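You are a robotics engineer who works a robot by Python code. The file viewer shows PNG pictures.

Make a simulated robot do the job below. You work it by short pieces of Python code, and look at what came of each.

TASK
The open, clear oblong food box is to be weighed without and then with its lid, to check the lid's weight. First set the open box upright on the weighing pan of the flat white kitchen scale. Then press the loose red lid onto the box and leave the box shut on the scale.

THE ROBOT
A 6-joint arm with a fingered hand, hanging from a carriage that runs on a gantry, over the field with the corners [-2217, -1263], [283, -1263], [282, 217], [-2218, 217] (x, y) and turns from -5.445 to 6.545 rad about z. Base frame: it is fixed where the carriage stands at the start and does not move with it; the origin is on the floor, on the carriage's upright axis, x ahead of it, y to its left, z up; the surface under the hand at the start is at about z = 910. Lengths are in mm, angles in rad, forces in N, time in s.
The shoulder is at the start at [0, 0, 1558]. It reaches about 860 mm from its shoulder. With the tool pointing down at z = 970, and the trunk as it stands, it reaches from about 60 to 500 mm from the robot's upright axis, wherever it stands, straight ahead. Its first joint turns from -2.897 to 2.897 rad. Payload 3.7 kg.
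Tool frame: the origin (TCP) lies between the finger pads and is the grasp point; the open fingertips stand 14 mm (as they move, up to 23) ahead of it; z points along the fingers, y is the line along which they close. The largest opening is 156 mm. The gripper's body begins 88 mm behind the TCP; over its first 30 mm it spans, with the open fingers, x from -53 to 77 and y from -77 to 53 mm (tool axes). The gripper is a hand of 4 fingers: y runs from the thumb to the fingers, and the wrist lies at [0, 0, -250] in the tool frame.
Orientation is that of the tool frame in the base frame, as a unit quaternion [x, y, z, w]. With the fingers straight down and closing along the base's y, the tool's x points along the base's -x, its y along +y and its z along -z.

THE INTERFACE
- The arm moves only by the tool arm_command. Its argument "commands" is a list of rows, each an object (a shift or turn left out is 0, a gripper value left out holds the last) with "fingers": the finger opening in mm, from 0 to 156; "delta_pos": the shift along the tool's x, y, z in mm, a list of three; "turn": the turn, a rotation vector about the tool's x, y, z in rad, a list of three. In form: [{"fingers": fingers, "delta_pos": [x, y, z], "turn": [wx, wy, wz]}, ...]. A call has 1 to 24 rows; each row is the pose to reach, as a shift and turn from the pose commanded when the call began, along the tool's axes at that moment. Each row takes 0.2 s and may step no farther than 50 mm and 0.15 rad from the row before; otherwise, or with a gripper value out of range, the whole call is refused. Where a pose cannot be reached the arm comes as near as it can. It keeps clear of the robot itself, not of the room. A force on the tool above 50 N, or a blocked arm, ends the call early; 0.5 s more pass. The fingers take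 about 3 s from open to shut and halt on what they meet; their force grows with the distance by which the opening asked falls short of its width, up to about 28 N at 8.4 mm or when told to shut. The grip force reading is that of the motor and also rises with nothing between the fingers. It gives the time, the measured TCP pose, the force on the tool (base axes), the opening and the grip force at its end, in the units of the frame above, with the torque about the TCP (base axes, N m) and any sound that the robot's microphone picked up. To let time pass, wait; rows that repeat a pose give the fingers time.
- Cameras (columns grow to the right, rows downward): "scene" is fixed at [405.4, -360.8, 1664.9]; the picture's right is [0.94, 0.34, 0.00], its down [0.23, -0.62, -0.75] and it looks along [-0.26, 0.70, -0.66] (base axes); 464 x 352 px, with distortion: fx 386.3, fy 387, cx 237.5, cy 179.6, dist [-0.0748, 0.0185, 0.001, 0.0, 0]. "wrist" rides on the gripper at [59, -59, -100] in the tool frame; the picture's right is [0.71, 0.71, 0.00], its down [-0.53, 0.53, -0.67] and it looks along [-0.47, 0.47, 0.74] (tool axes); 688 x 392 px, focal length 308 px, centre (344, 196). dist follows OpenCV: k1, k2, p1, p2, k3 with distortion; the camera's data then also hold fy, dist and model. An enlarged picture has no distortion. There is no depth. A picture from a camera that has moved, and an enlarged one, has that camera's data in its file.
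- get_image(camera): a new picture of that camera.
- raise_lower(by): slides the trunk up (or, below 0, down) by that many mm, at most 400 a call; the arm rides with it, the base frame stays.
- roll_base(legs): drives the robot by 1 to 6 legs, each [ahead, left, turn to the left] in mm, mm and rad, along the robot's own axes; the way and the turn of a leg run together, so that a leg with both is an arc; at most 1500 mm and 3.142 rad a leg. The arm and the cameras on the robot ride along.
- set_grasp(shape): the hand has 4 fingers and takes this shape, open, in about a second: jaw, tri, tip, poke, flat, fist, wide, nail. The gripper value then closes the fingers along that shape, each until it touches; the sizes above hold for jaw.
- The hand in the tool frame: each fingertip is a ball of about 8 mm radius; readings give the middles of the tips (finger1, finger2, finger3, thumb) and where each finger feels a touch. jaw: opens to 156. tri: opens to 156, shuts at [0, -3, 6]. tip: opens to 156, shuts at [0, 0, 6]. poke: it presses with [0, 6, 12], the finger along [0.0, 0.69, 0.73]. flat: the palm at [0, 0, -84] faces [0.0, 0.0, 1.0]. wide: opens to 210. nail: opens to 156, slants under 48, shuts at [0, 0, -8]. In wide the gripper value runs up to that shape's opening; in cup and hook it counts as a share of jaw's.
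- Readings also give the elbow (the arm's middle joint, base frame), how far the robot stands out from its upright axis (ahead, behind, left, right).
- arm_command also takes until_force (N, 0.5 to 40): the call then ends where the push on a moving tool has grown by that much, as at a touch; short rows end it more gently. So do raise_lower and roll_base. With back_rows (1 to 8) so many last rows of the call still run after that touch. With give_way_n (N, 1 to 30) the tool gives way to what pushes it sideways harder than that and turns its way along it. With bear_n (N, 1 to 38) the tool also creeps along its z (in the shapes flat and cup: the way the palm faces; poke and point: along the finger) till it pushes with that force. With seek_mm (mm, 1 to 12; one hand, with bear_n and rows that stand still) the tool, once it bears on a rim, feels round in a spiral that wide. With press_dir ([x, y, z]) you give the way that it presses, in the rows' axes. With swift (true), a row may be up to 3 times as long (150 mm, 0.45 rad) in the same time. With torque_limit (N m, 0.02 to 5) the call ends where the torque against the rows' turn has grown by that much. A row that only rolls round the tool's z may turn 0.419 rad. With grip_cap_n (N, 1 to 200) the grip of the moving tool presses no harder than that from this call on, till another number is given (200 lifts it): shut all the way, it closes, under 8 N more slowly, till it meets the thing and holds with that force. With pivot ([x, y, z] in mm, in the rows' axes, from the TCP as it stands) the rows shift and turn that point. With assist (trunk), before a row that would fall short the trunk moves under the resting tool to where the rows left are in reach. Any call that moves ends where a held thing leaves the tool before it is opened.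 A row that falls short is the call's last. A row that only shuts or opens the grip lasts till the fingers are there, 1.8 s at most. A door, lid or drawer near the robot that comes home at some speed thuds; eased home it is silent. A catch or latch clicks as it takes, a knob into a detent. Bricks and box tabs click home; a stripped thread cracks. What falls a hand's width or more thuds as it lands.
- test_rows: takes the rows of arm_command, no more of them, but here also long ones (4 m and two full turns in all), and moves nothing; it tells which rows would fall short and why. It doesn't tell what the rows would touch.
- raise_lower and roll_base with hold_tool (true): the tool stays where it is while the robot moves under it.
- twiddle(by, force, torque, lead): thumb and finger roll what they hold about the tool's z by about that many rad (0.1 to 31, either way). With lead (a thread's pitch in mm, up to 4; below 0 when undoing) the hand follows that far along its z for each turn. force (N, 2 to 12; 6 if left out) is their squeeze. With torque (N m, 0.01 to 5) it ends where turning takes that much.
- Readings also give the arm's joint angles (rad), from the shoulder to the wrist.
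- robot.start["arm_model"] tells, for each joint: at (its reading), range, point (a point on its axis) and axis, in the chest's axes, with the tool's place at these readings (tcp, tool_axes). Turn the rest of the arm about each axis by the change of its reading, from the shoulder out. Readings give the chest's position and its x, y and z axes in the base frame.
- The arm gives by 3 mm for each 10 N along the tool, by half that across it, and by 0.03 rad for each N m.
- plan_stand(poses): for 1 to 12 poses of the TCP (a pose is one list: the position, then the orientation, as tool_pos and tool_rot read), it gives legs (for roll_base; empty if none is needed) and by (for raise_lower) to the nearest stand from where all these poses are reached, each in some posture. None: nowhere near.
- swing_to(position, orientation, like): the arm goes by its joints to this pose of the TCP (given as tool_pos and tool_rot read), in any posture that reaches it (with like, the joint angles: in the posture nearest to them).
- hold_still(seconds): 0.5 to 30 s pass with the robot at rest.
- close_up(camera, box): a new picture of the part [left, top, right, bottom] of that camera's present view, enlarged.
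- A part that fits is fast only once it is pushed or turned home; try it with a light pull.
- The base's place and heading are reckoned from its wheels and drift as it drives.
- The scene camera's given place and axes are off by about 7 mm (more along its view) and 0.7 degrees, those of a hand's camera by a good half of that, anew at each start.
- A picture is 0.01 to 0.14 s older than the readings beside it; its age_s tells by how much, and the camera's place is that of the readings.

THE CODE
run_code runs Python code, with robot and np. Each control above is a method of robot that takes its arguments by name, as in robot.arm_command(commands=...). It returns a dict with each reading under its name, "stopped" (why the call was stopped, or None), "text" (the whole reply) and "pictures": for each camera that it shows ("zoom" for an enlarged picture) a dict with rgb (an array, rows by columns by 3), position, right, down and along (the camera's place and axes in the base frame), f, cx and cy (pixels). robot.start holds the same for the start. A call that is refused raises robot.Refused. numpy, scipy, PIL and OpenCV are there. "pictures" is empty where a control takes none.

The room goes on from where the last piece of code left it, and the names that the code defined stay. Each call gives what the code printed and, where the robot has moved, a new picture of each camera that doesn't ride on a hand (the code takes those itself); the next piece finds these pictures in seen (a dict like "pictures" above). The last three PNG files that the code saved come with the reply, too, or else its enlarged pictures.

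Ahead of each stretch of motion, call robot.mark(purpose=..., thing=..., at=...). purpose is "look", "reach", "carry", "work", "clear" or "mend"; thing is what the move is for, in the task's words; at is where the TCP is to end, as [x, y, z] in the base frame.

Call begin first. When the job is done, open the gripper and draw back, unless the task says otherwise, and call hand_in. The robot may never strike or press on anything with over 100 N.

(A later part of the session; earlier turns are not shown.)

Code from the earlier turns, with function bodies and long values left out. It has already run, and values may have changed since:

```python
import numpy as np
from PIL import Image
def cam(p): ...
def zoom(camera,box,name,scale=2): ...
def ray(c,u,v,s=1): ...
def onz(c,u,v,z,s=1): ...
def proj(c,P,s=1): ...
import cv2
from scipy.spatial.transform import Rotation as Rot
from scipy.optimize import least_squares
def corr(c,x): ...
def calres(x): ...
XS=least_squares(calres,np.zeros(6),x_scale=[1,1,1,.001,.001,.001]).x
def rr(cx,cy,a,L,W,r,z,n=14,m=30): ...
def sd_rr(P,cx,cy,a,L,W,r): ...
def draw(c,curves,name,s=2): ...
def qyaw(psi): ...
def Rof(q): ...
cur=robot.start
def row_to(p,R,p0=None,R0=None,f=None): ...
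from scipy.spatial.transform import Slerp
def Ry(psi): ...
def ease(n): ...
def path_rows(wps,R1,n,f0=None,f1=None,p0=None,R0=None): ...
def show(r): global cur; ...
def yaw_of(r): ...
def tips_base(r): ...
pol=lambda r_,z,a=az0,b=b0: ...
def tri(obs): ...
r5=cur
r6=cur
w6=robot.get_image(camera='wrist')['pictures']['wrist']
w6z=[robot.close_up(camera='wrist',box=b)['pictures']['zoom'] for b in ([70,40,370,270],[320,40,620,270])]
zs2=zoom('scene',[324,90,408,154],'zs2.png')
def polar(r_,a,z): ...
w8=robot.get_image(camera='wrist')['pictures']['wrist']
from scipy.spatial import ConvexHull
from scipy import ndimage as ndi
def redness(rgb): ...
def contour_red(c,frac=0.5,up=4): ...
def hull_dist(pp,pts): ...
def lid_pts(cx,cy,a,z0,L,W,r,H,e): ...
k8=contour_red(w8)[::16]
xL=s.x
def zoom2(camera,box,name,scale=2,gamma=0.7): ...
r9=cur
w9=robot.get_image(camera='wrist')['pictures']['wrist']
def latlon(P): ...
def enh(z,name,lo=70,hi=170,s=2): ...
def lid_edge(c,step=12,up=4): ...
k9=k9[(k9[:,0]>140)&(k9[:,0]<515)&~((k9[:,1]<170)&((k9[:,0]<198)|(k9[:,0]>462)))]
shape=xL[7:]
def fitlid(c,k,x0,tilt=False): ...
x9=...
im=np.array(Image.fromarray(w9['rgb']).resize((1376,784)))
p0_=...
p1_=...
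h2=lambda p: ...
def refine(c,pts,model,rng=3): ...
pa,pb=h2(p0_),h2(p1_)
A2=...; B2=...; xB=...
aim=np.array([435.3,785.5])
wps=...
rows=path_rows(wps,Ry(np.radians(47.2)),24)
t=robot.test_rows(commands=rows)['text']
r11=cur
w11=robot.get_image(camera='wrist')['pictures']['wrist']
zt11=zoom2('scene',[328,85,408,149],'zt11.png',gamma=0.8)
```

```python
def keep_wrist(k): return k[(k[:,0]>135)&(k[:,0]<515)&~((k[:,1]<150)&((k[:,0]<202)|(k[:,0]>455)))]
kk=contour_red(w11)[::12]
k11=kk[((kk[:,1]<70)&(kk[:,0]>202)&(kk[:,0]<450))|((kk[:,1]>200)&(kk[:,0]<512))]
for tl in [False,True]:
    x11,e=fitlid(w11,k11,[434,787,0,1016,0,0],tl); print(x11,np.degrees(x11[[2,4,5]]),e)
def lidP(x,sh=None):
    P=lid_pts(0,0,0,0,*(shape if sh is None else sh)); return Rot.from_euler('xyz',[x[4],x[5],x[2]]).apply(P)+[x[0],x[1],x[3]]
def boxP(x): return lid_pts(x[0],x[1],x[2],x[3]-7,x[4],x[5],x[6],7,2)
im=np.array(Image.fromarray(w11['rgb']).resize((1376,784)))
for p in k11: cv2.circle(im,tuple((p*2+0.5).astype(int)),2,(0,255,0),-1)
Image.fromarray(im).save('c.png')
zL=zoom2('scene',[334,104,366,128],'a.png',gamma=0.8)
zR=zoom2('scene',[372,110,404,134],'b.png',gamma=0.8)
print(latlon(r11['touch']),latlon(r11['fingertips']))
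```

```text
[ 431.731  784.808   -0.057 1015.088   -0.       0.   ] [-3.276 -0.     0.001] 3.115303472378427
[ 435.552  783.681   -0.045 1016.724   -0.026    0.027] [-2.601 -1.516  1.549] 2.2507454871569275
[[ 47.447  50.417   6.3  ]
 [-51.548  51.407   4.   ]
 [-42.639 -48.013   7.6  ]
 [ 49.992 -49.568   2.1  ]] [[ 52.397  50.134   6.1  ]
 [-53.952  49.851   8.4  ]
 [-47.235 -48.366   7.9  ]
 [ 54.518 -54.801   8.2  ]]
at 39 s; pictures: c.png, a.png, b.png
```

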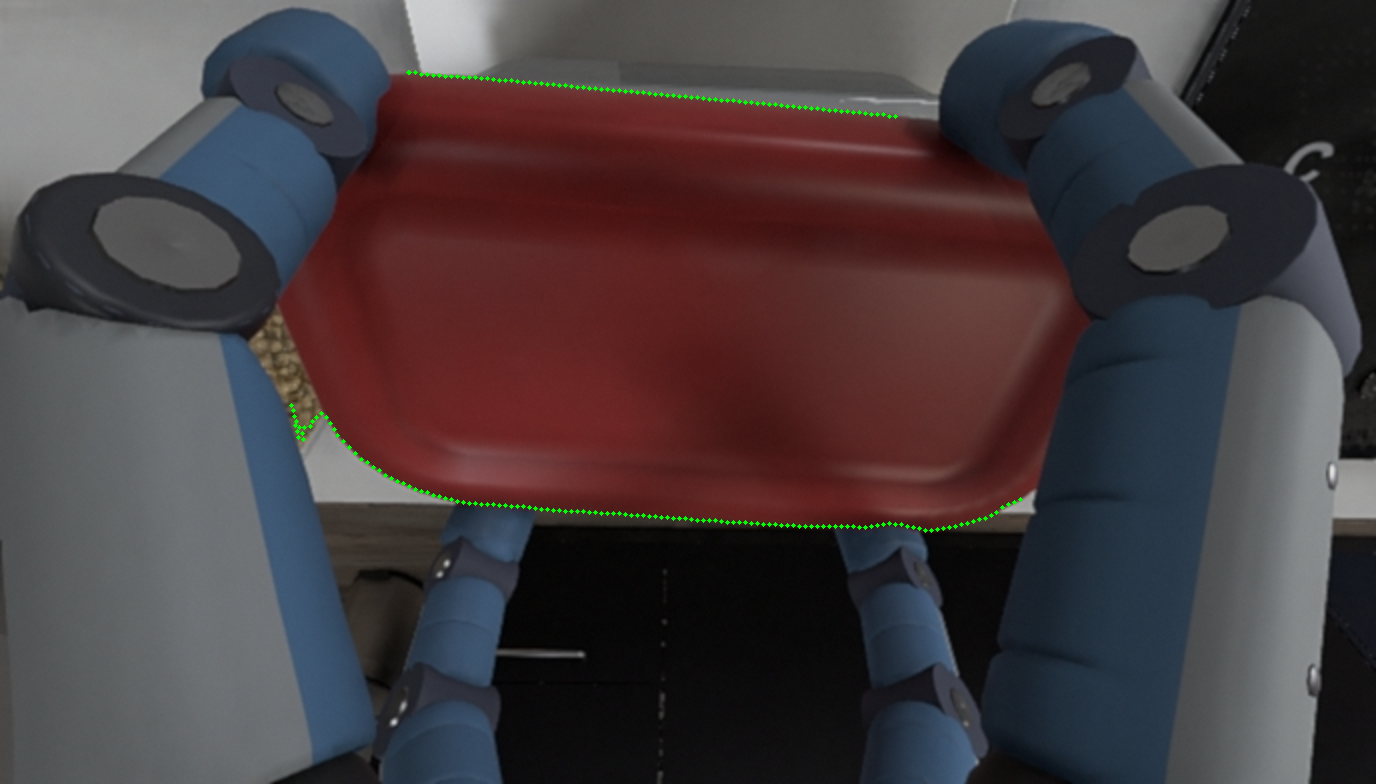

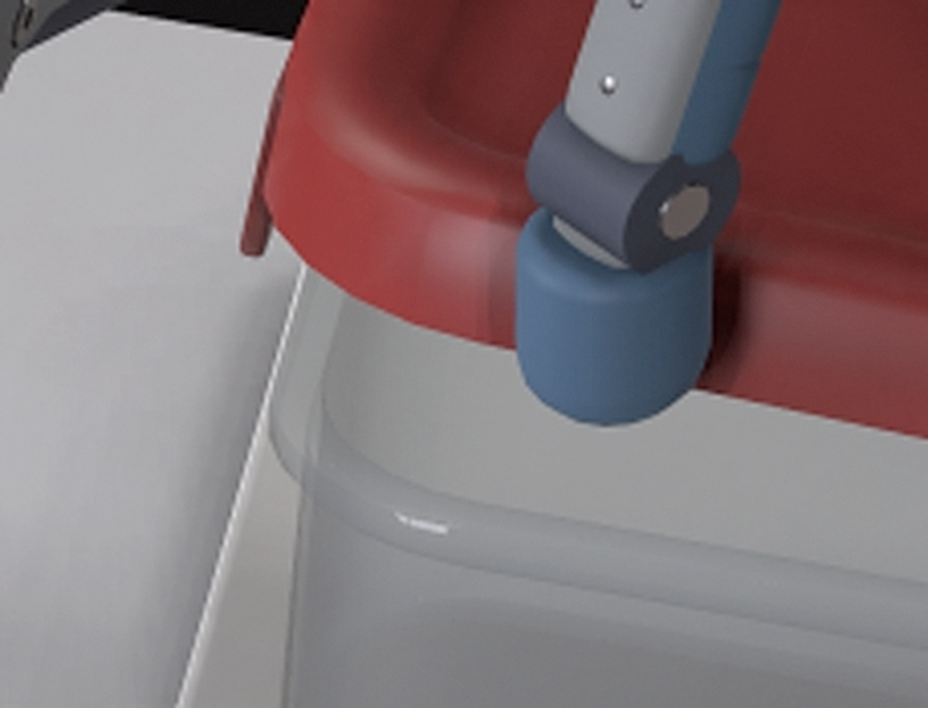

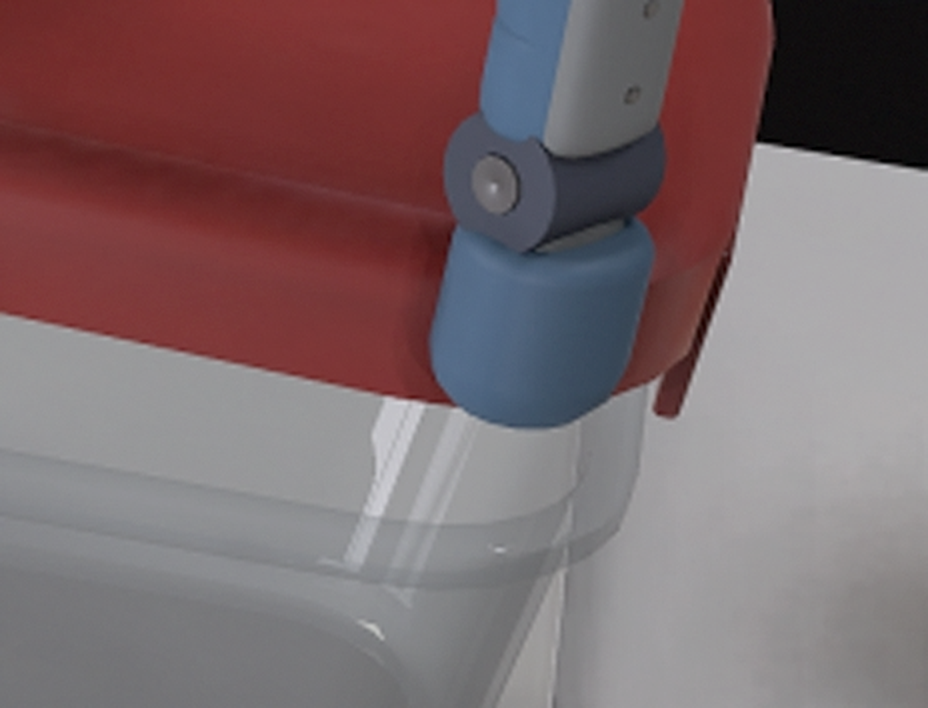

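```python
k11=k11[(k11[:,0]>164)&~((k11[:,1]>200)&(k11[:,0]>415)&(k11[:,0]<465))]
k11=np.vstack([k11,h2(np.array([(283,318),(300,360),(312,388)],float))])
for tl in [False,True]:
    x11,e=fitlid(w11,k11,[434,787,0,1016,0,0],tl); print(x11,np.degrees(x11[[2,4,5]]),e)
# scene: box rim silhouette in zs2
pr=h2(np.array([(330,210),(400,218),(520,240),(640,261),(720,277),(760,300),(776,335),(773,380),(768,415),(740,437),(690,444),(600,432),(450,404),(320,380),(260,366),(225,347),(212,320),(220,280),(236,238),(275,215)],float))
ks=contour_red(zt11)[::10]
u,v=ks[:,0]*2,ks[:,1]*2
okk=((u>420)&(u<665))|((u>200)&(u<275)&(v>300))|((u>365)&(u<430)&(v>340))|((u>785)&(v<345))|((u<215)&(v<245)&(v>200))
ks=ks[okk]
def f(x,full=False):
    xc=np.r_[XS[:3]+x[:3],XS[3:]+x[3:6]]; xl=x[6:]
    r=[hull_dist(proj(corr(zs2,xc),boxP(xB)),pr)*0.7,hull_dist(proj(corr(zt11,xc),lidP(xl)),ks),hull_dist(proj(w11,lidP(xl)),k11),x[:3]/15,x[3:6]/0.004]
    return r if full else np.concatenate(r)
s=least_squares(f,np.r_[np.zeros(6),x11],loss='soft_l1',f_scale=0.7,x_scale=[1,1,1,.001,.001,.001,1,1,.01,1,.01,.01]); xj=s.x
print(xj,np.degrees(xj[[8,10,11]]),[np.std(r) for r in f(xj,True)[:3]])
XS2=np.r_[XS[:3]+xj[:3],XS[3:]+xj[3:6]]
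def hullc(c,P,s=2): 
    p=proj(c,P,s); return p[ConvexHull(p).vertices]
def drawh(c,Ps,name,pts=None,s=2):
    im=np.array(Image.fromarray(c['rgb']).resize((c['rgb'].shape[1]*s,c['rgb'].shape[0]*s),Image.LANCZOS))
    for P,col in zip(Ps,[(0,255,0),(255,255,0),(0,255,255)]): cv2.polylines(im,[(hullc(c,P,s)*16).astype(np.int32)],True,col,1,cv2.LINE_AA,4)
    if pts is not None:
        for p in pts: cv2.circle(im,tuple((p*s+0.5).astype(int)),2,(255,0,255),-1)
    Image.fromarray(im).save(name)
drawh(corr(zs2,XS2),[boxP(xB)],'a.png',pr)
drawh(corr(zt11,XS2),[boxP(xB),lidP(xj[6:])],'b.png',ks)
drawh(w11,[boxP(xB),lidP(xj[6:])],'c.png')
print('box bottom near edge w6',[onz(w6,*p,929,2).round(1) for p in [(470,101),(880,108)]],'w11',[onz(w11,*p,929,2).round(1) for p in [(530,58),(880,72)]])
print('scale edges w6',[onz(w6,*p,929,2).round(1) for p in [(305,5),(1059,5)]],'w11',[onz(w11,*p,929,2).round(1) for p in [(405,5),(1016,5)]])
```

```text
[ 430.583  784.903   -0.057 1014.995   -0.       0.   ] [-3.288 -0.     0.001] 0.7451093280317055
[ 433.743  785.864   -0.045 1012.883    0.042    0.029] [-2.599  2.416  1.64 ] 0.40407273820583833
[   5.62   -24.924   10.392    0.005    0.002   -0.002  432.811  785.184
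   -0.047 1014.244    0.016    0.023] [-2.716  0.89   1.298] [np.float64(0.8407397164783632), np.float64(0.9307703873348756), np.float64(0.45202522679537893)]
box bottom near edge w6 [array([485.3, 752. , 929. ]), array([383.7, 752.3, 929. ])] w11 [array([484.5, 751.4, 929. ]), array([381.7, 751.9, 929. ])]
scale edges w6 [array([517.8, 732.1, 929. ]), array([348.4, 729.9, 929. ])] w11 [array([517.2, 739.2, 929. ]), array([348.1, 733.9, 929. ])]
at 39 s; pictures: a.png, b.png, c.png
```

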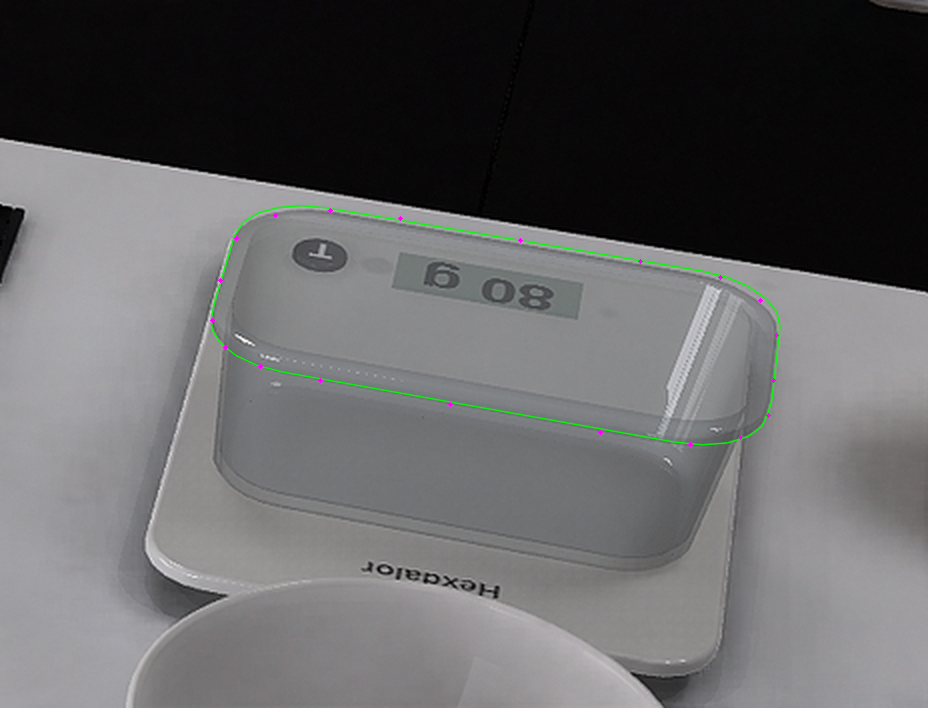

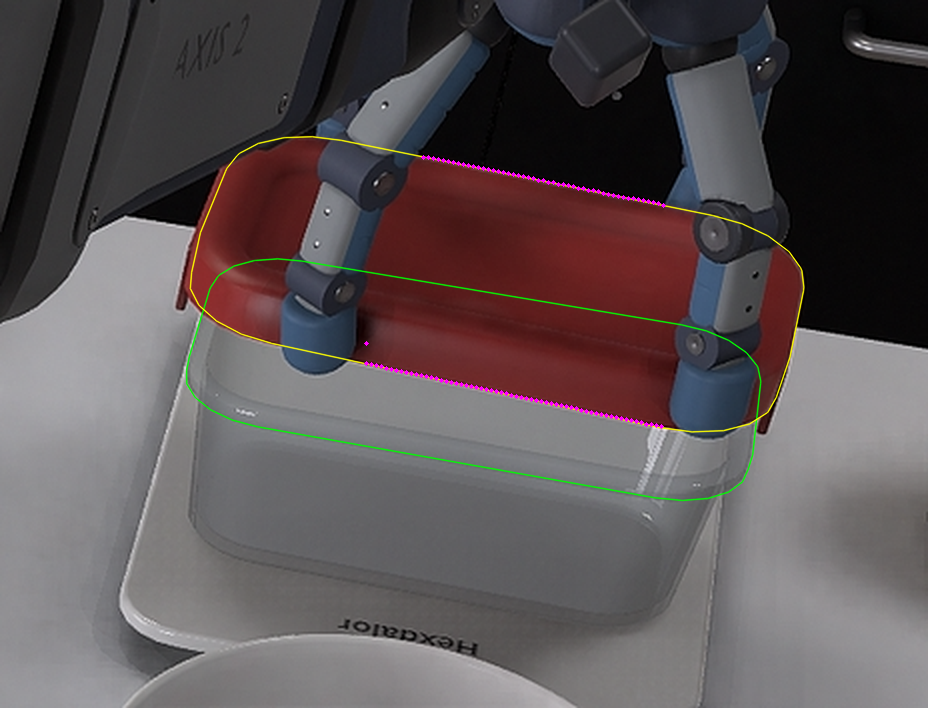

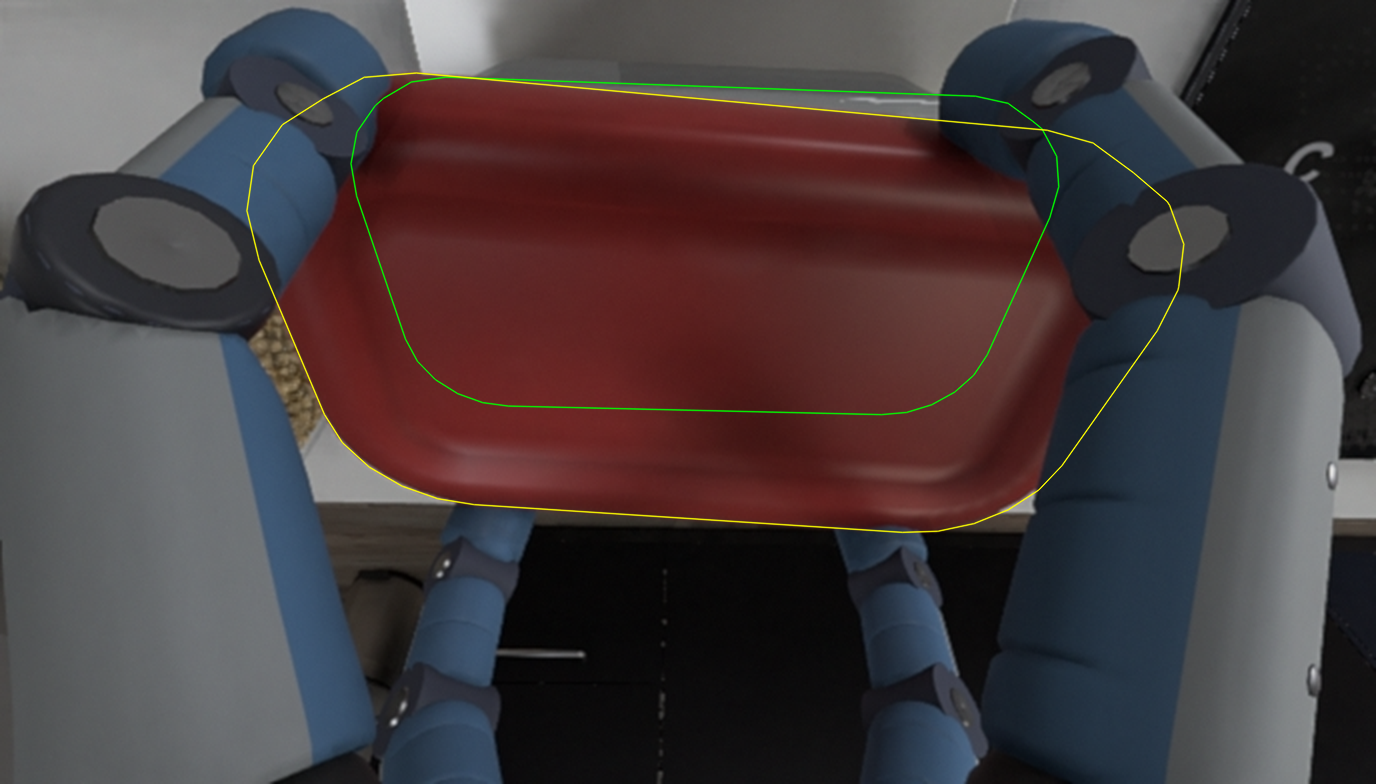

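```python
H2=lambda l:h2(np.array(l,float))
lL=H2([(266,205),(283,243),(320,275),(400,320),(500,347),(720,394),(900,432),(292,50),(303,8)])
lR=H2([(775,45),(768,5),(761,130),(738,220),(686,355),(650,383),(620,394),(420,400),(200,357),(20,318)])
bL=H2([(268,425),(275,450),(300,485),(350,520),(420,550),(560,580),(900,645),(276,385)])
bR=H2([(644,400),(637,480),(620,530),(590,555),(540,578),(460,587),(350,578),(100,532)])
def corrw(c,x):
    c=dict(c); A=np.array([c['right'],c['down'],c['along']]).T; R=Rot.from_rotvec(A@x).as_matrix()
    for k in ['right','down','along']: c[k]=R@np.array(c[k])
    return c
def boxP2(b): return lid_pts(b[0],b[1],b[2],b[3]-b[7],b[4],b[5],b[6],b[7],2)
def f(x,full=False):
    xc=np.r_[XS[:3]+x[:3],XS[3:]+x[3:6]]; xl=x[6:12]; b=x[12:20]; sh=x[20:25]; xw=x[25:28]; l8=x[28:32]
    PB=boxP2(b); PL=lidP(xl,sh); C=lambda c:corr(c,xc); Wc=lambda c:corrw(c,xw)
    r=[hull_dist(proj(C(zs2),PB),pr)*0.7,hull_dist(proj(C(zL),PB),bL)*0.6,hull_dist(proj(C(zR),PB),bR)*0.6,
       hull_dist(proj(C(zt11),PL),ks[::4])*0.7,hull_dist(proj(C(zL),PL),lL)*0.8,hull_dist(proj(C(zR),PL),lR)*0.8,
       hull_dist(proj(Wc(w11),PL),k11[::2]),hull_dist(proj(Wc(w6z[0]),PB),A2),hull_dist(proj(Wc(w6z[1]),PB),B2),
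       hull_dist(proj(Wc(w8),lidP(np.r_[l8,0,0],sh)),k8[::5]),
       x[:3]/15,x[3:6]/0.006,xw/0.005,[(sh[1]-97.5)/0.5,(b[5]-90.4)/0.7,(sh[3]-17)/0.5,(sh[4]-3)/1,(b[7]-6)/2,(b[3]-991.5)/2]]
    return r if full else np.concatenate(r)
x0=np.r_[xj,xB,7,shape,0,0,0,xL[3:7]]
xs_=np.ones(32); xs_[[3,4,5,25,26,27]]=.001; xs_[[8,10,11,14,30]]=.01
s=least_squares(f,x0,loss='soft_l1',f_scale=0.7,x_scale=xs_); X=s.x
print('scene',X[:6],'\nlid',X[6:12],np.degrees(X[[8,10,11]]),'\nbox',X[12:20],np.degrees(X[14]),'\nshape',X[20:25],'\nwrist',X[25:28],X[28:],[round(float(np.std(r)),2) for r in f(X,True)[:10]])
XS2=np.r_[XS[:3]+X[:3],XS[3:]+X[3:6]]
drawh(corr(zL,XS2),[boxP2(X[12:20]),lidP(X[6:12],X[20:25])],'a.png',np.vstack([lL,bL]))
drawh(corr(zR,XS2),[boxP2(X[12:20]),lidP(X[6:12],X[20:25])],'b.png',np.vstack([lR,bR]))
drawh(corrw(w11,X[25:28]),[boxP2(X[12:20]),lidP(X[6:12],X[20:25])],'c.png')
```

```text
scene [ 3.333  0.983  7.101 -0.001 -0.001 -0.003] 
lid [ 432.023  784.817   -0.048 1016.591    0.001    0.017] [-2.752  0.065  0.953] 
box [433.558 786.581  -0.001 993.537 161.01   90.283  25.126   5.901] -0.045713745348234594 
shape [168.928  97.451  29.826  16.7     3.308] 
wrist [-0.005  0.    -0.002] [183.016 158.989   0.004 924.056] [0.66, 0.62, 0.55, 1.34, 0.71, 0.66, 0.47, 0.38, 0.95, 0.41]
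at 39 s; pictures: a.png, b.png, c.png
```

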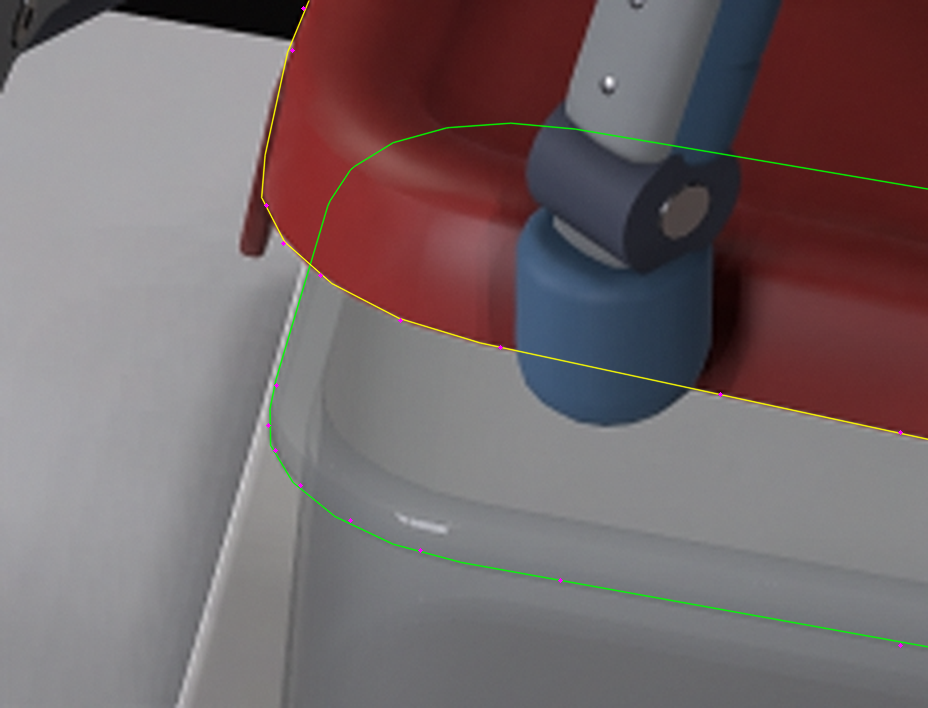

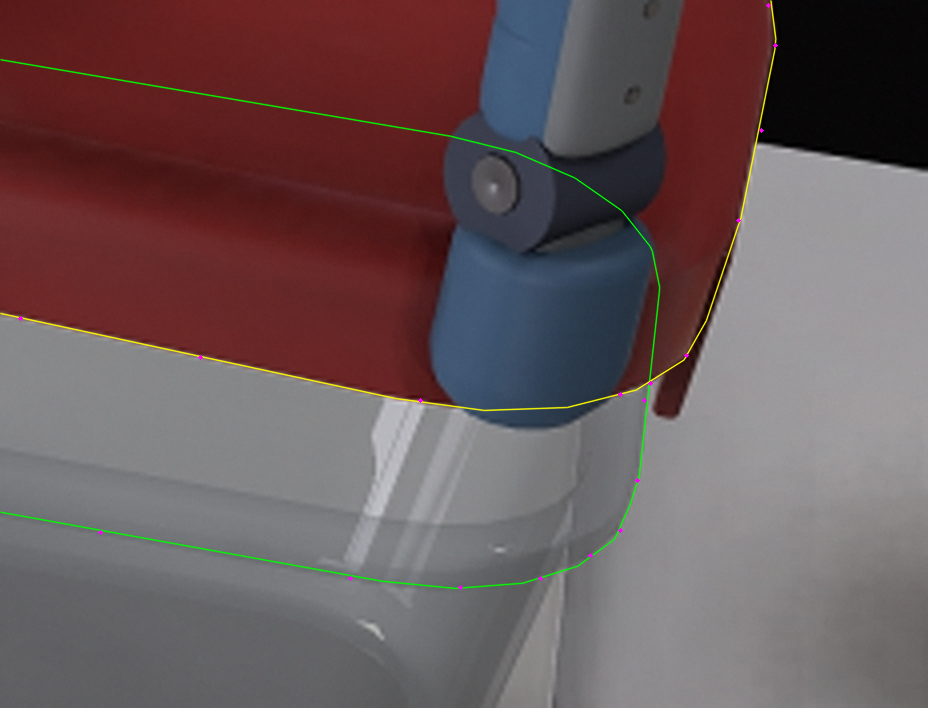

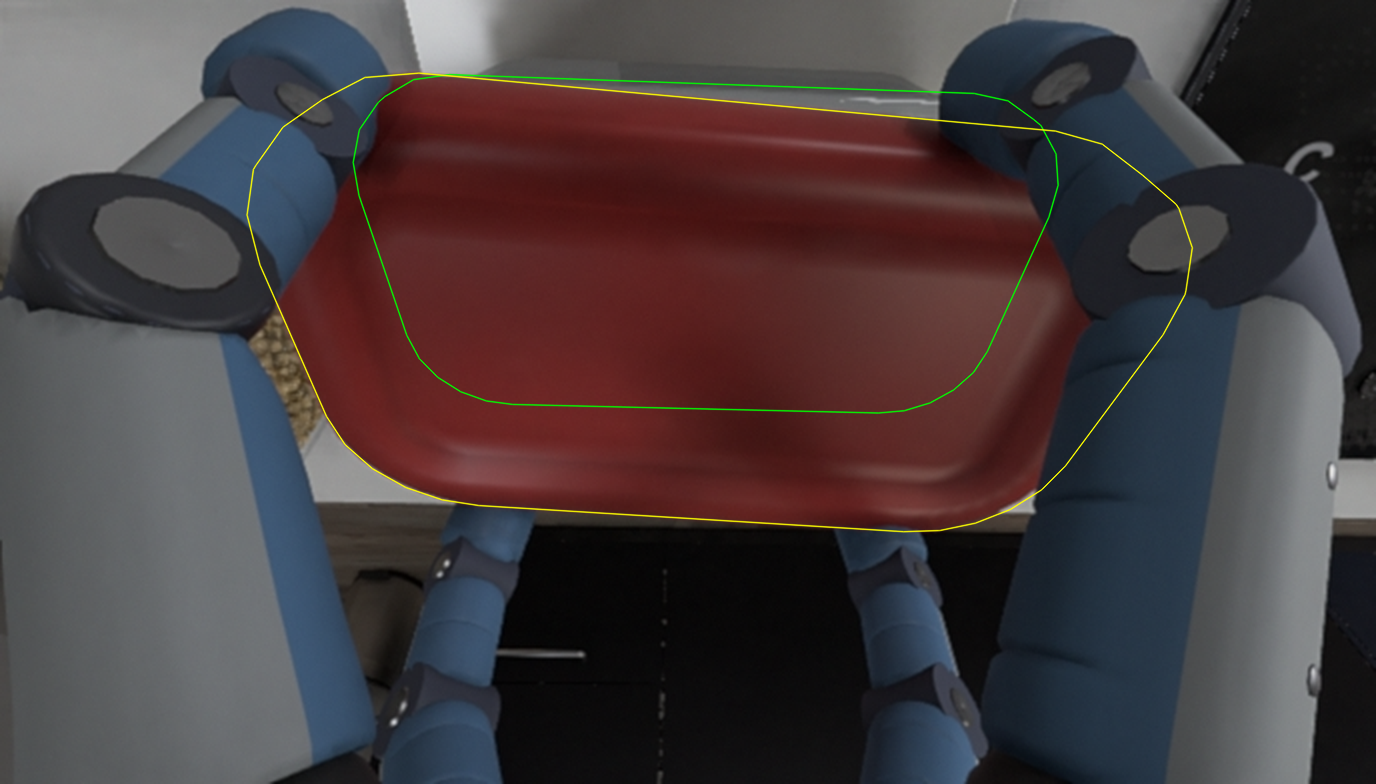

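```python
p0=np.array(cur['tool_pos']); R0=Rof(cur['tool_rot'])
dR=np.radians([0,-0.9,2.85]); dp=np.array([1.5,1.8,0])
rows=[]
for k,z in [(0.45,1025.5),(0.85,1022),(1,1018),(1,1014),(1,1010),(1,1007),(1,1004),(1,1001.5),(1,999),(1,996.5),(1,994),(1,991.5),(1,989)]:
    p=p0+dp*k; p[2]=z; rows.append(row_to(p,Rot.from_rotvec(dR*k)*R0))
t=robot.test_rows(commands=rows)['text']; print(t)
robot.mark(purpose='carry',thing='red lid',at=[439.1,786.2,994])
show(robot.arm_command(commands=rows,until_force=4)); r12=cur
print(yaw_of(cur))
w12=robot.get_image(camera='wrist')['pictures']['wrist']
Image.fromarray(w12['rgb']).resize((1376,784),Image.LANCZOS).save('w12.png')
zL2=zoom2('scene',[332,104,368,131],'a.png',gamma=0.8)
zR2=zoom2('scene',[368,110,404,137],'b.png',gamma=0.8)
```

```text
every row is in reach
fingertips at the last pose, as now bent (base frame): [[395.0, 731.0, 981.0], [385.0, 837.0, 980.0], [484.0, 838.0, 981.0], [498.0, 737.0, 981.0]]
time: 41.8
tool_pos: [438.6, 787.5, 995.5]
tool_rot: [-0.42, 0.908, -0.003, 0.004]
wrist_force: [-0.4, 0.3, 0.9]
wrist_torque: [0.02, -0.04, -0.01]
opening: 134.1
grasp_force: 14.2
shape: wide
fingertips: [[72.5, -1.6, 6.1], [-2.9, 73.4, 8.4], [-67.6, -0.8, 7.9], [-0.2, -77.3, 8.2]]
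touch: [[69.3, 1.9, 6.5], [0.2, 72.3, 3.3], [-64.2, -4.4, 7.6], [0.4, -70.7, 2.6]]
joint angles: [-0.269, 1.194, 0.0, 0.443, -0.15, -1.635, -1.004]
elbow: [372.4, 531.1, 1263.9]
joints allow a turn about the tool's z of: [4.014, -2.094]
trunk travel left (down, up): [-423.0, 256.0]
robot x, y, heading: [278.8, 214.4, 1.014]
stands out: [656.0, 94.0, 254.0, 94.0]
chest position: [279.1, 214.4, 1356.1]
chest axes: [[0.5272, 0.8497, 0.0001], [-0.8497, 0.5272, 0.0], [0.0, -0.0001, 1.0]]
stopped in row 13: the force on the tool changed by as much as was asked; the commanded pose now lies on the row's line, as far along as the tool got
[-0.355 -0.473 49.646]
at 42 s; pictures: scene, w12.png, a.png, b.png
```

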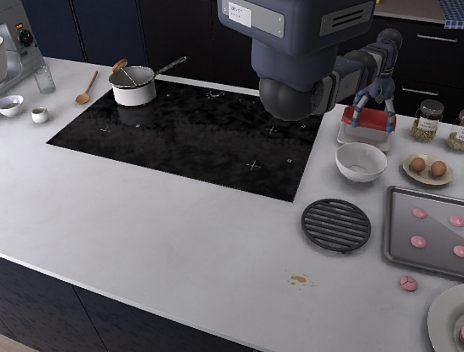

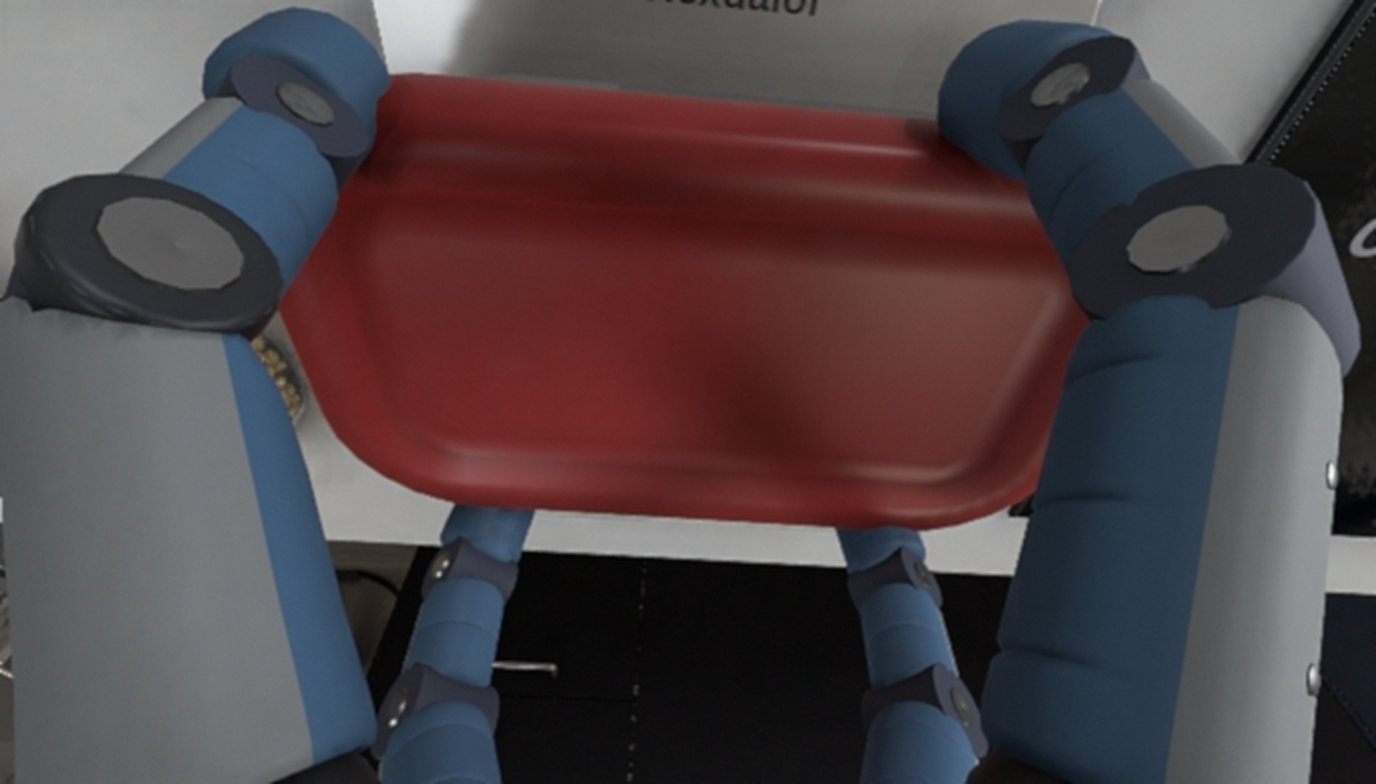

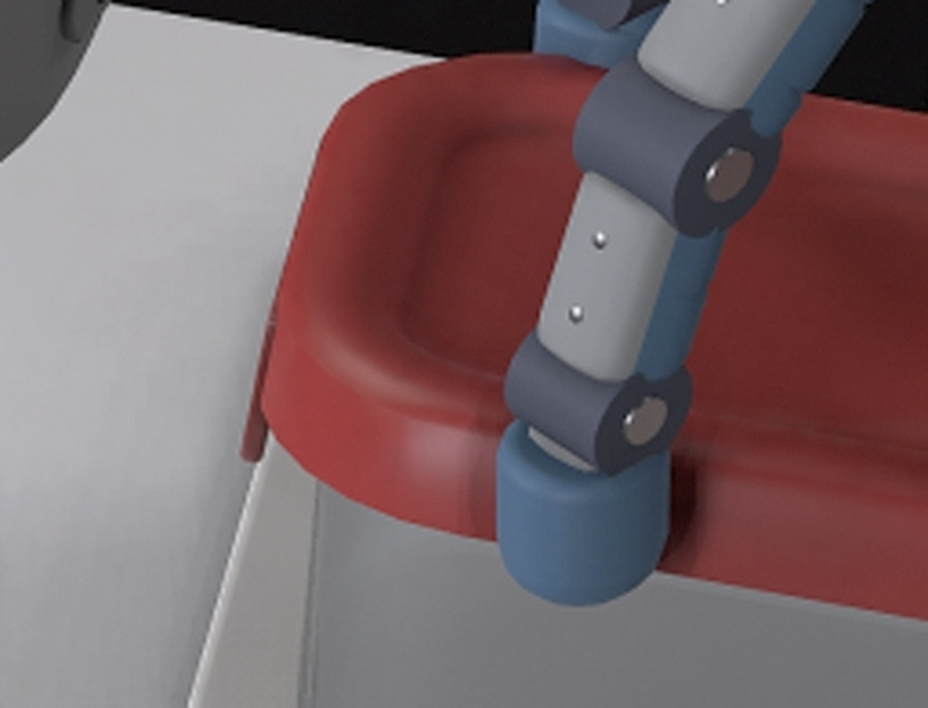

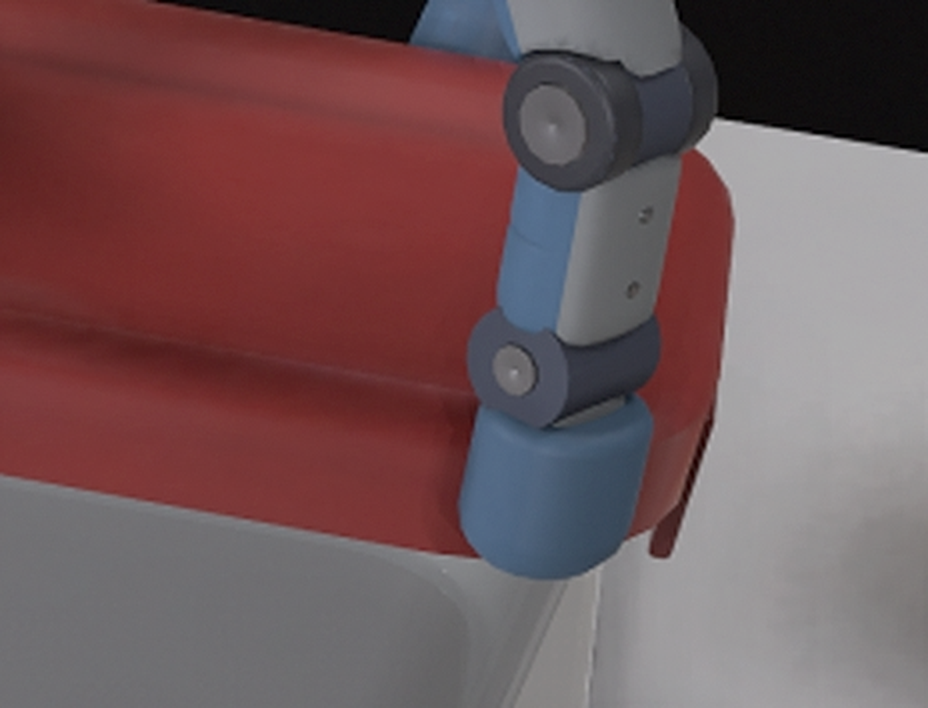

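```python
p0=np.array(cur['tool_pos']); R0=Rof(cur['tool_rot'])
cen=np.array([433.6,785.6]); R1=Ry(np.radians(45.0)); sl=Slerp([0,1],Rot.concatenate([R0,R1]))
rows=[{'fingers':162}]
for k,z,fg in [(0,1001,162),(0.1,1010,162),(0.35,1018,160),(0.65,1023,148),(0.9,1024,132),(1,1023.5,116),(1,1022.5,102),(1,1021.5,100)]:
    rows.append(row_to(np.r_[p0[:2]+(cen-p0[:2])*k,z],sl(k),f=fg))
robot.mark(purpose='reach',thing='red lid',at=[433.6,785.6,1021.5])
show(robot.arm_command(commands=rows)); r13=cur
print(yaw_of(cur),tips_base(cur))
w13=robot.get_image(camera='wrist')['pictures']['wrist']
Image.fromarray(w13['rgb']).resize((1376,784),Image.LANCZOS).save('w13.png')
z13=zoom2('scene',[328,90,404,148],'a.png',gamma=0.8)
```

```text
time: 45.3
tool_pos: [433.8, 784.6, 1021.0]
tool_rot: [-0.384, 0.924, 0.0, 0.0]
wrist_force: [0.3, 0.6, -0.2]
wrist_torque: [-0.02, -0.01, 0.02]
opening: 103.7
grasp_force: 0.0
shape: wide
fingertips: [[57.0, -0.1, 5.3], [-0.3, 57.6, 6.7], [-57.1, 0.1, 5.2], [0.7, -61.1, 6.3]]
joint angles: [-0.291, 1.148, 0.0, 0.635, -0.009, -1.784, -1.044]
elbow: [363.9, 530.6, 1247.9]
joints allow a turn about the tool's z of: [4.014, -1.92]
trunk travel left (down, up): [-423.0, 256.0]
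robot x, y, heading: [278.8, 214.4, 1.014]
stands out: [650.0, 94.0, 253.0, 94.0]
chest position: [279.1, 214.3, 1356.1]
chest axes: [[0.5272, 0.8497, 0.0], [-0.8497, 0.5272, 0.0], [0.0, 0.0, 1.0]]
[ 0.     0.    45.134] [[ 393.66   744.13  1015.7  ]
 [ 393.187  825.447 1014.3  ]
 [ 474.01   825.141 1015.8  ]
 [ 476.611  741.001 1014.7  ]]
at 45 s; pictures: scene, w13.png, a.png
```

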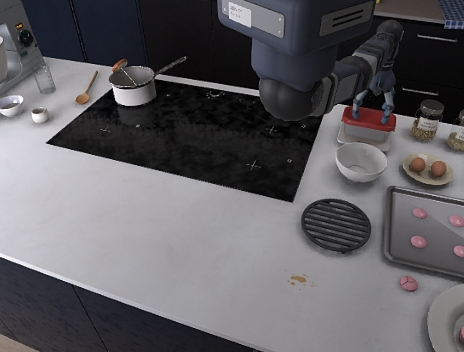

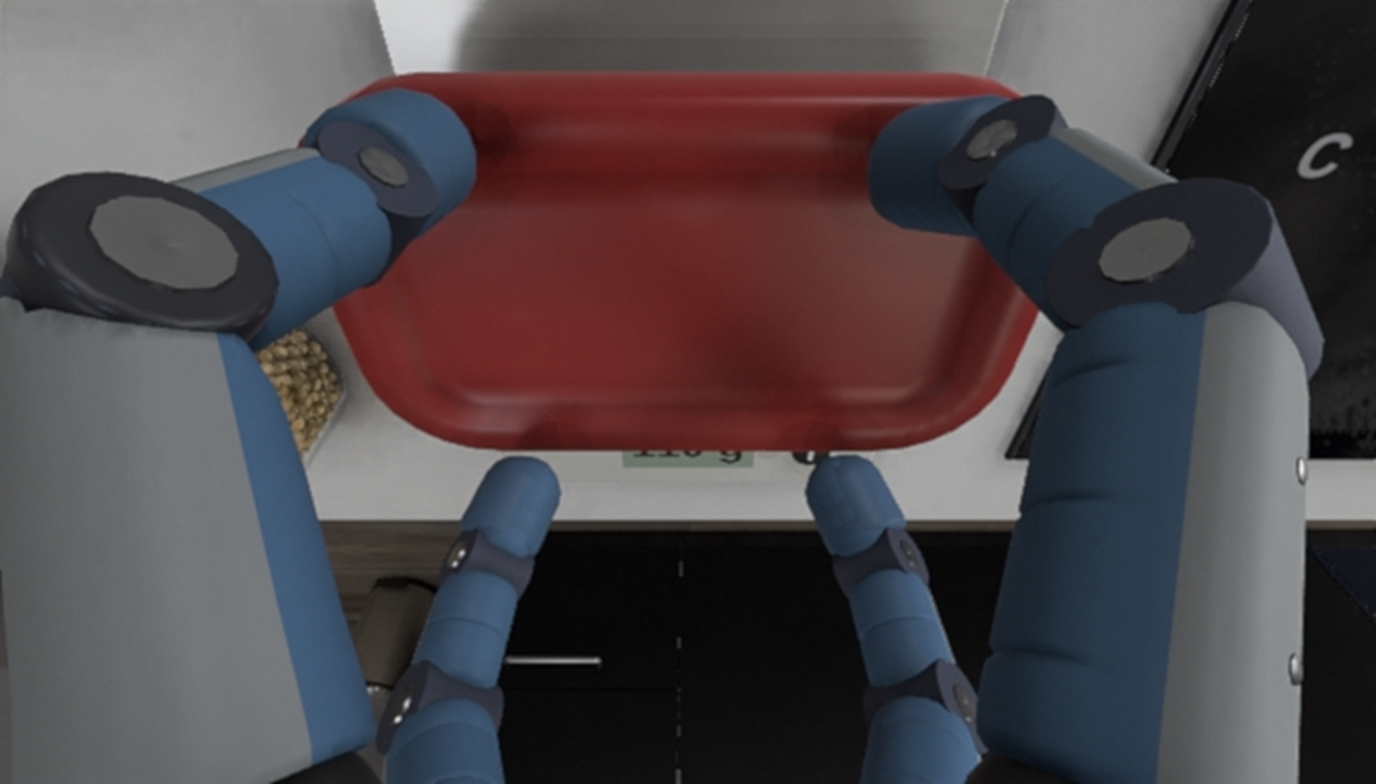

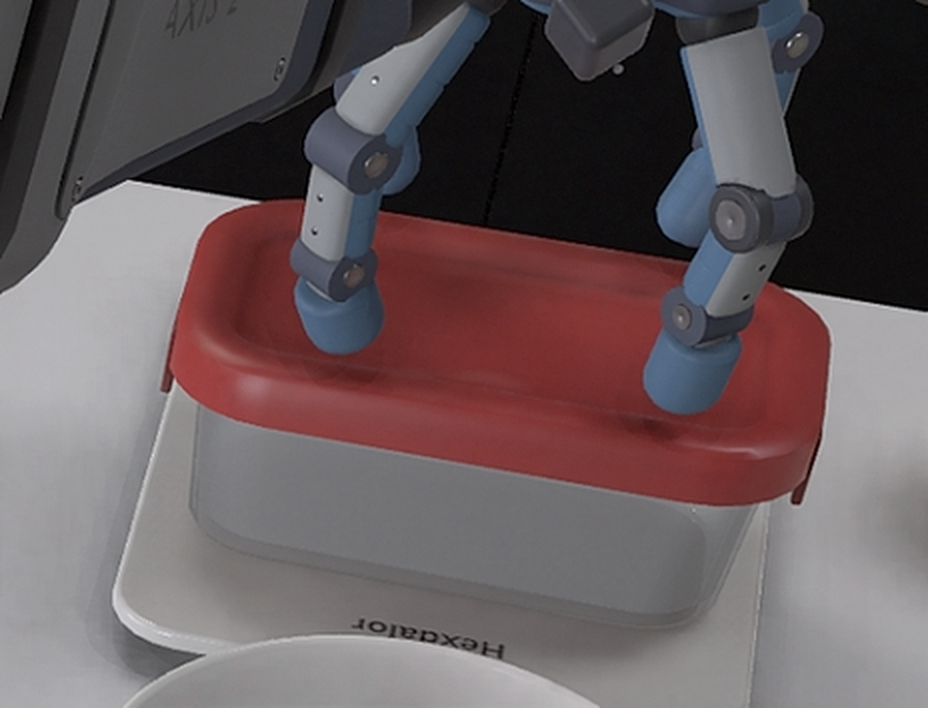

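```python
robot.mark(purpose='work',thing='red lid',at=[433.8,784.6,1008])
rows=[{'delta_pos':[0,0,d]} for d in [3,6,8.5,11,13,15,17,19,21,23]]
show(robot.arm_command(commands=rows,until_force=30)); r14=cur
print(tips_base(cur))
w14=robot.get_image(camera='wrist')['pictures']['wrist']
Image.fromarray(w14['rgb']).resize((1376,784),Image.LANCZOS).save('w14.png')
z14=zoom2('scene',[328,90,404,148],'a.png',gamma=0.8)
```

```text
time: 47.8
tool_pos: [435.9, 788.5, 1009.5]
tool_rot: [-0.384, 0.923, 0.003, 0.0]
wrist_force: [0.2, -8.4, 27.2]
wrist_torque: [-0.13, 0.25, 0.08]
opening: 100.0
grasp_force: 0.1
shape: wide
fingertips: [[59.0, -1.0, 5.2], [0.6, 56.8, 7.0], [-56.1, -1.2, 6.8], [-0.4, -59.1, 7.0]]
touch: [[61.0, -0.1, 15.3], [-1.5, 58.8, 15.0], [-58.7, -0.6, 14.8], [1.2, -62.8, 14.3]]
joint angles: [-0.291, 1.159, 0.0, 0.571, 0.031, -1.726, -1.084]
elbow: [366.8, 528.4, 1253.6]
joints allow a turn about the tool's z of: [4.014, -1.92]
trunk travel left (down, up): [-423.0, 256.0]
robot x, y, heading: [278.7, 214.3, 1.014]
stands out: [653.0, 94.0, 253.0, 94.0]
chest position: [279.6, 214.1, 1355.5]
chest axes: [[0.5273, 0.8497, 0.0008], [-0.8497, 0.5273, 0.0], [-0.0005, -0.0007, 1.0]]
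heard: snap
[[ 395.008  745.976 1004.159]
 [ 395.173  828.151 1002.813]
 [ 476.281  827.483 1002.823]
 [ 478.085  747.163 1002.174]]
at 48 s; pictures: scene, w14.png, a.png
```

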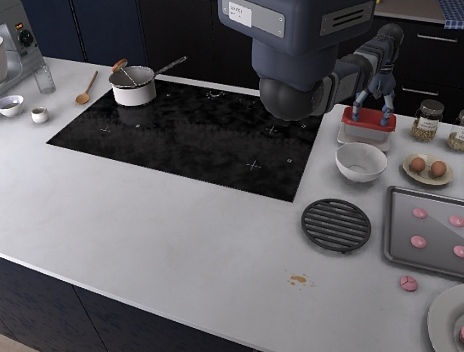

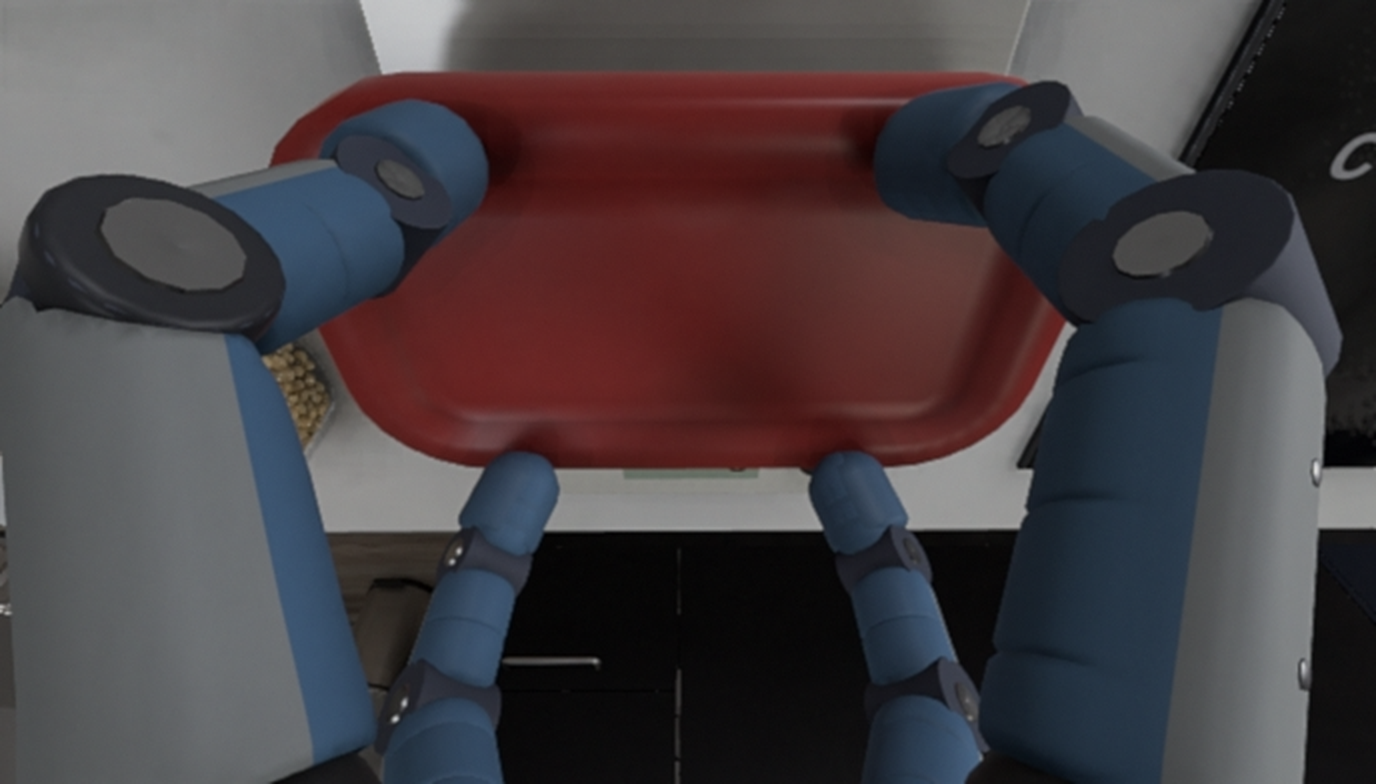

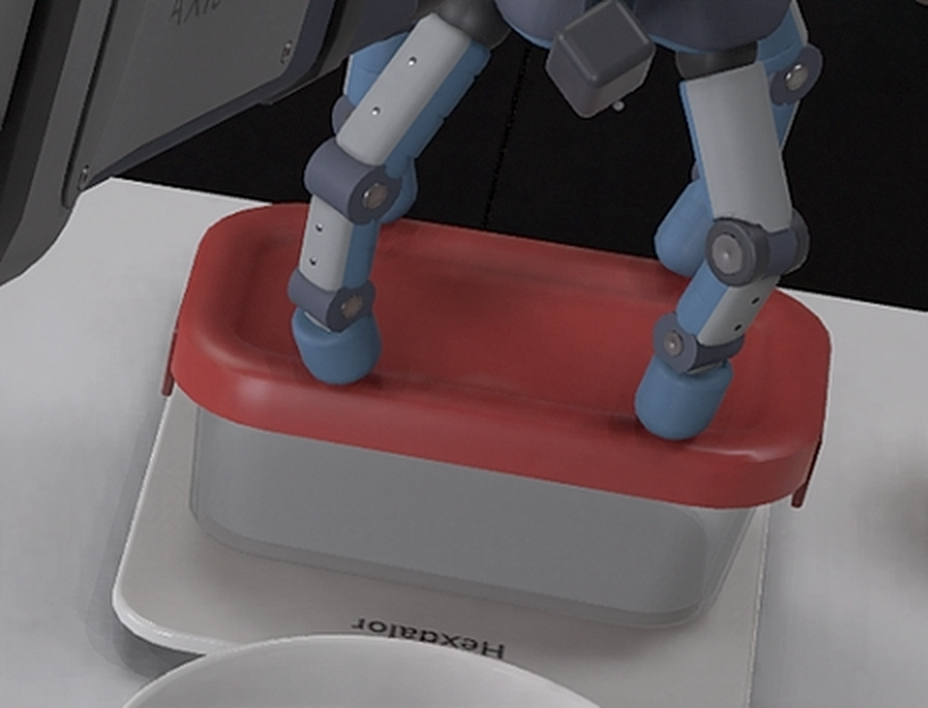

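```python
robot.mark(purpose='clear',thing='red lid',at=[434,785,1100])
rows=[{'delta_pos':[0,0,-d],'fingers':fg} for d,fg in [(6,100),(15,100),(27,100),(42,112),(58,128),(73,144),(86,160),(96,176),(102,190)]]
t=robot.test_rows(commands=rows)['text']; print(t)
assert 'every row' in t
show(robot.arm_command(commands=rows)); r15=cur
w15=robot.get_image(camera='wrist')['pictures']['wrist']
Image.fromarray(w15['rgb']).resize((1376,784),Image.LANCZOS).save('w15.png')
z15=zoom2('scene',[328,90,404,148],'a.png',gamma=0.8)
z16=zoom2('wrist',[270,130,420,215],'b.png',scale=1,gamma=0.9)
k15=contour_red(w15)[::12]; k15=k15[k15[:,1]>3]
print(fitlid(w15,k15,[433,787,0,982,0,0],True))
```

```text
every row is in reach
fingertips at the last pose, as now bent (base frame): [[393.0, 742.0, 1093.0], [393.0, 824.0, 1093.0], [474.0, 824.0, 1093.0], [476.0, 743.0, 1093.0]]
time: 50.1
tool_pos: [434.3, 784.7, 1099.1]
tool_rot: [-0.384, 0.923, 0.0, 0.001]
wrist_force: [0.7, 0.3, 0.0]
wrist_torque: [-0.03, 0.01, 0.0]
opening: 139.1
grasp_force: 0.1
shape: wide
fingertips: [[80.2, -0.2, 6.3], [0.1, 81.8, 6.1], [-79.4, 0.0, 6.4], [0.5, -79.9, 7.1]]
joint angles: [-0.291, 1.239, 0.0, 0.73, -0.005, -1.969, -1.047]
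elbow: [363.3, 533.6, 1280.4]
joints allow a turn about the tool's z of: [4.014, -1.92]
trunk travel left (down, up): [-423.0, 256.0]
robot x, y, heading: [278.8, 214.4, 1.014]
stands out: [657.0, 94.0, 261.0, 94.0]
chest position: [279.0, 213.7, 1356.4]
chest axes: [[0.5272, 0.8497, 0.0], [-0.8497, 0.5272, 0.0], [0.0, 0.0, 1.0]]
(array([433.733, 789.434,   0.003, 981.567,   0.002,  -0.006]), np.float64(0.21984079791703362))
at 51 s; pictures: scene, w15.png, a.png, b.png
```

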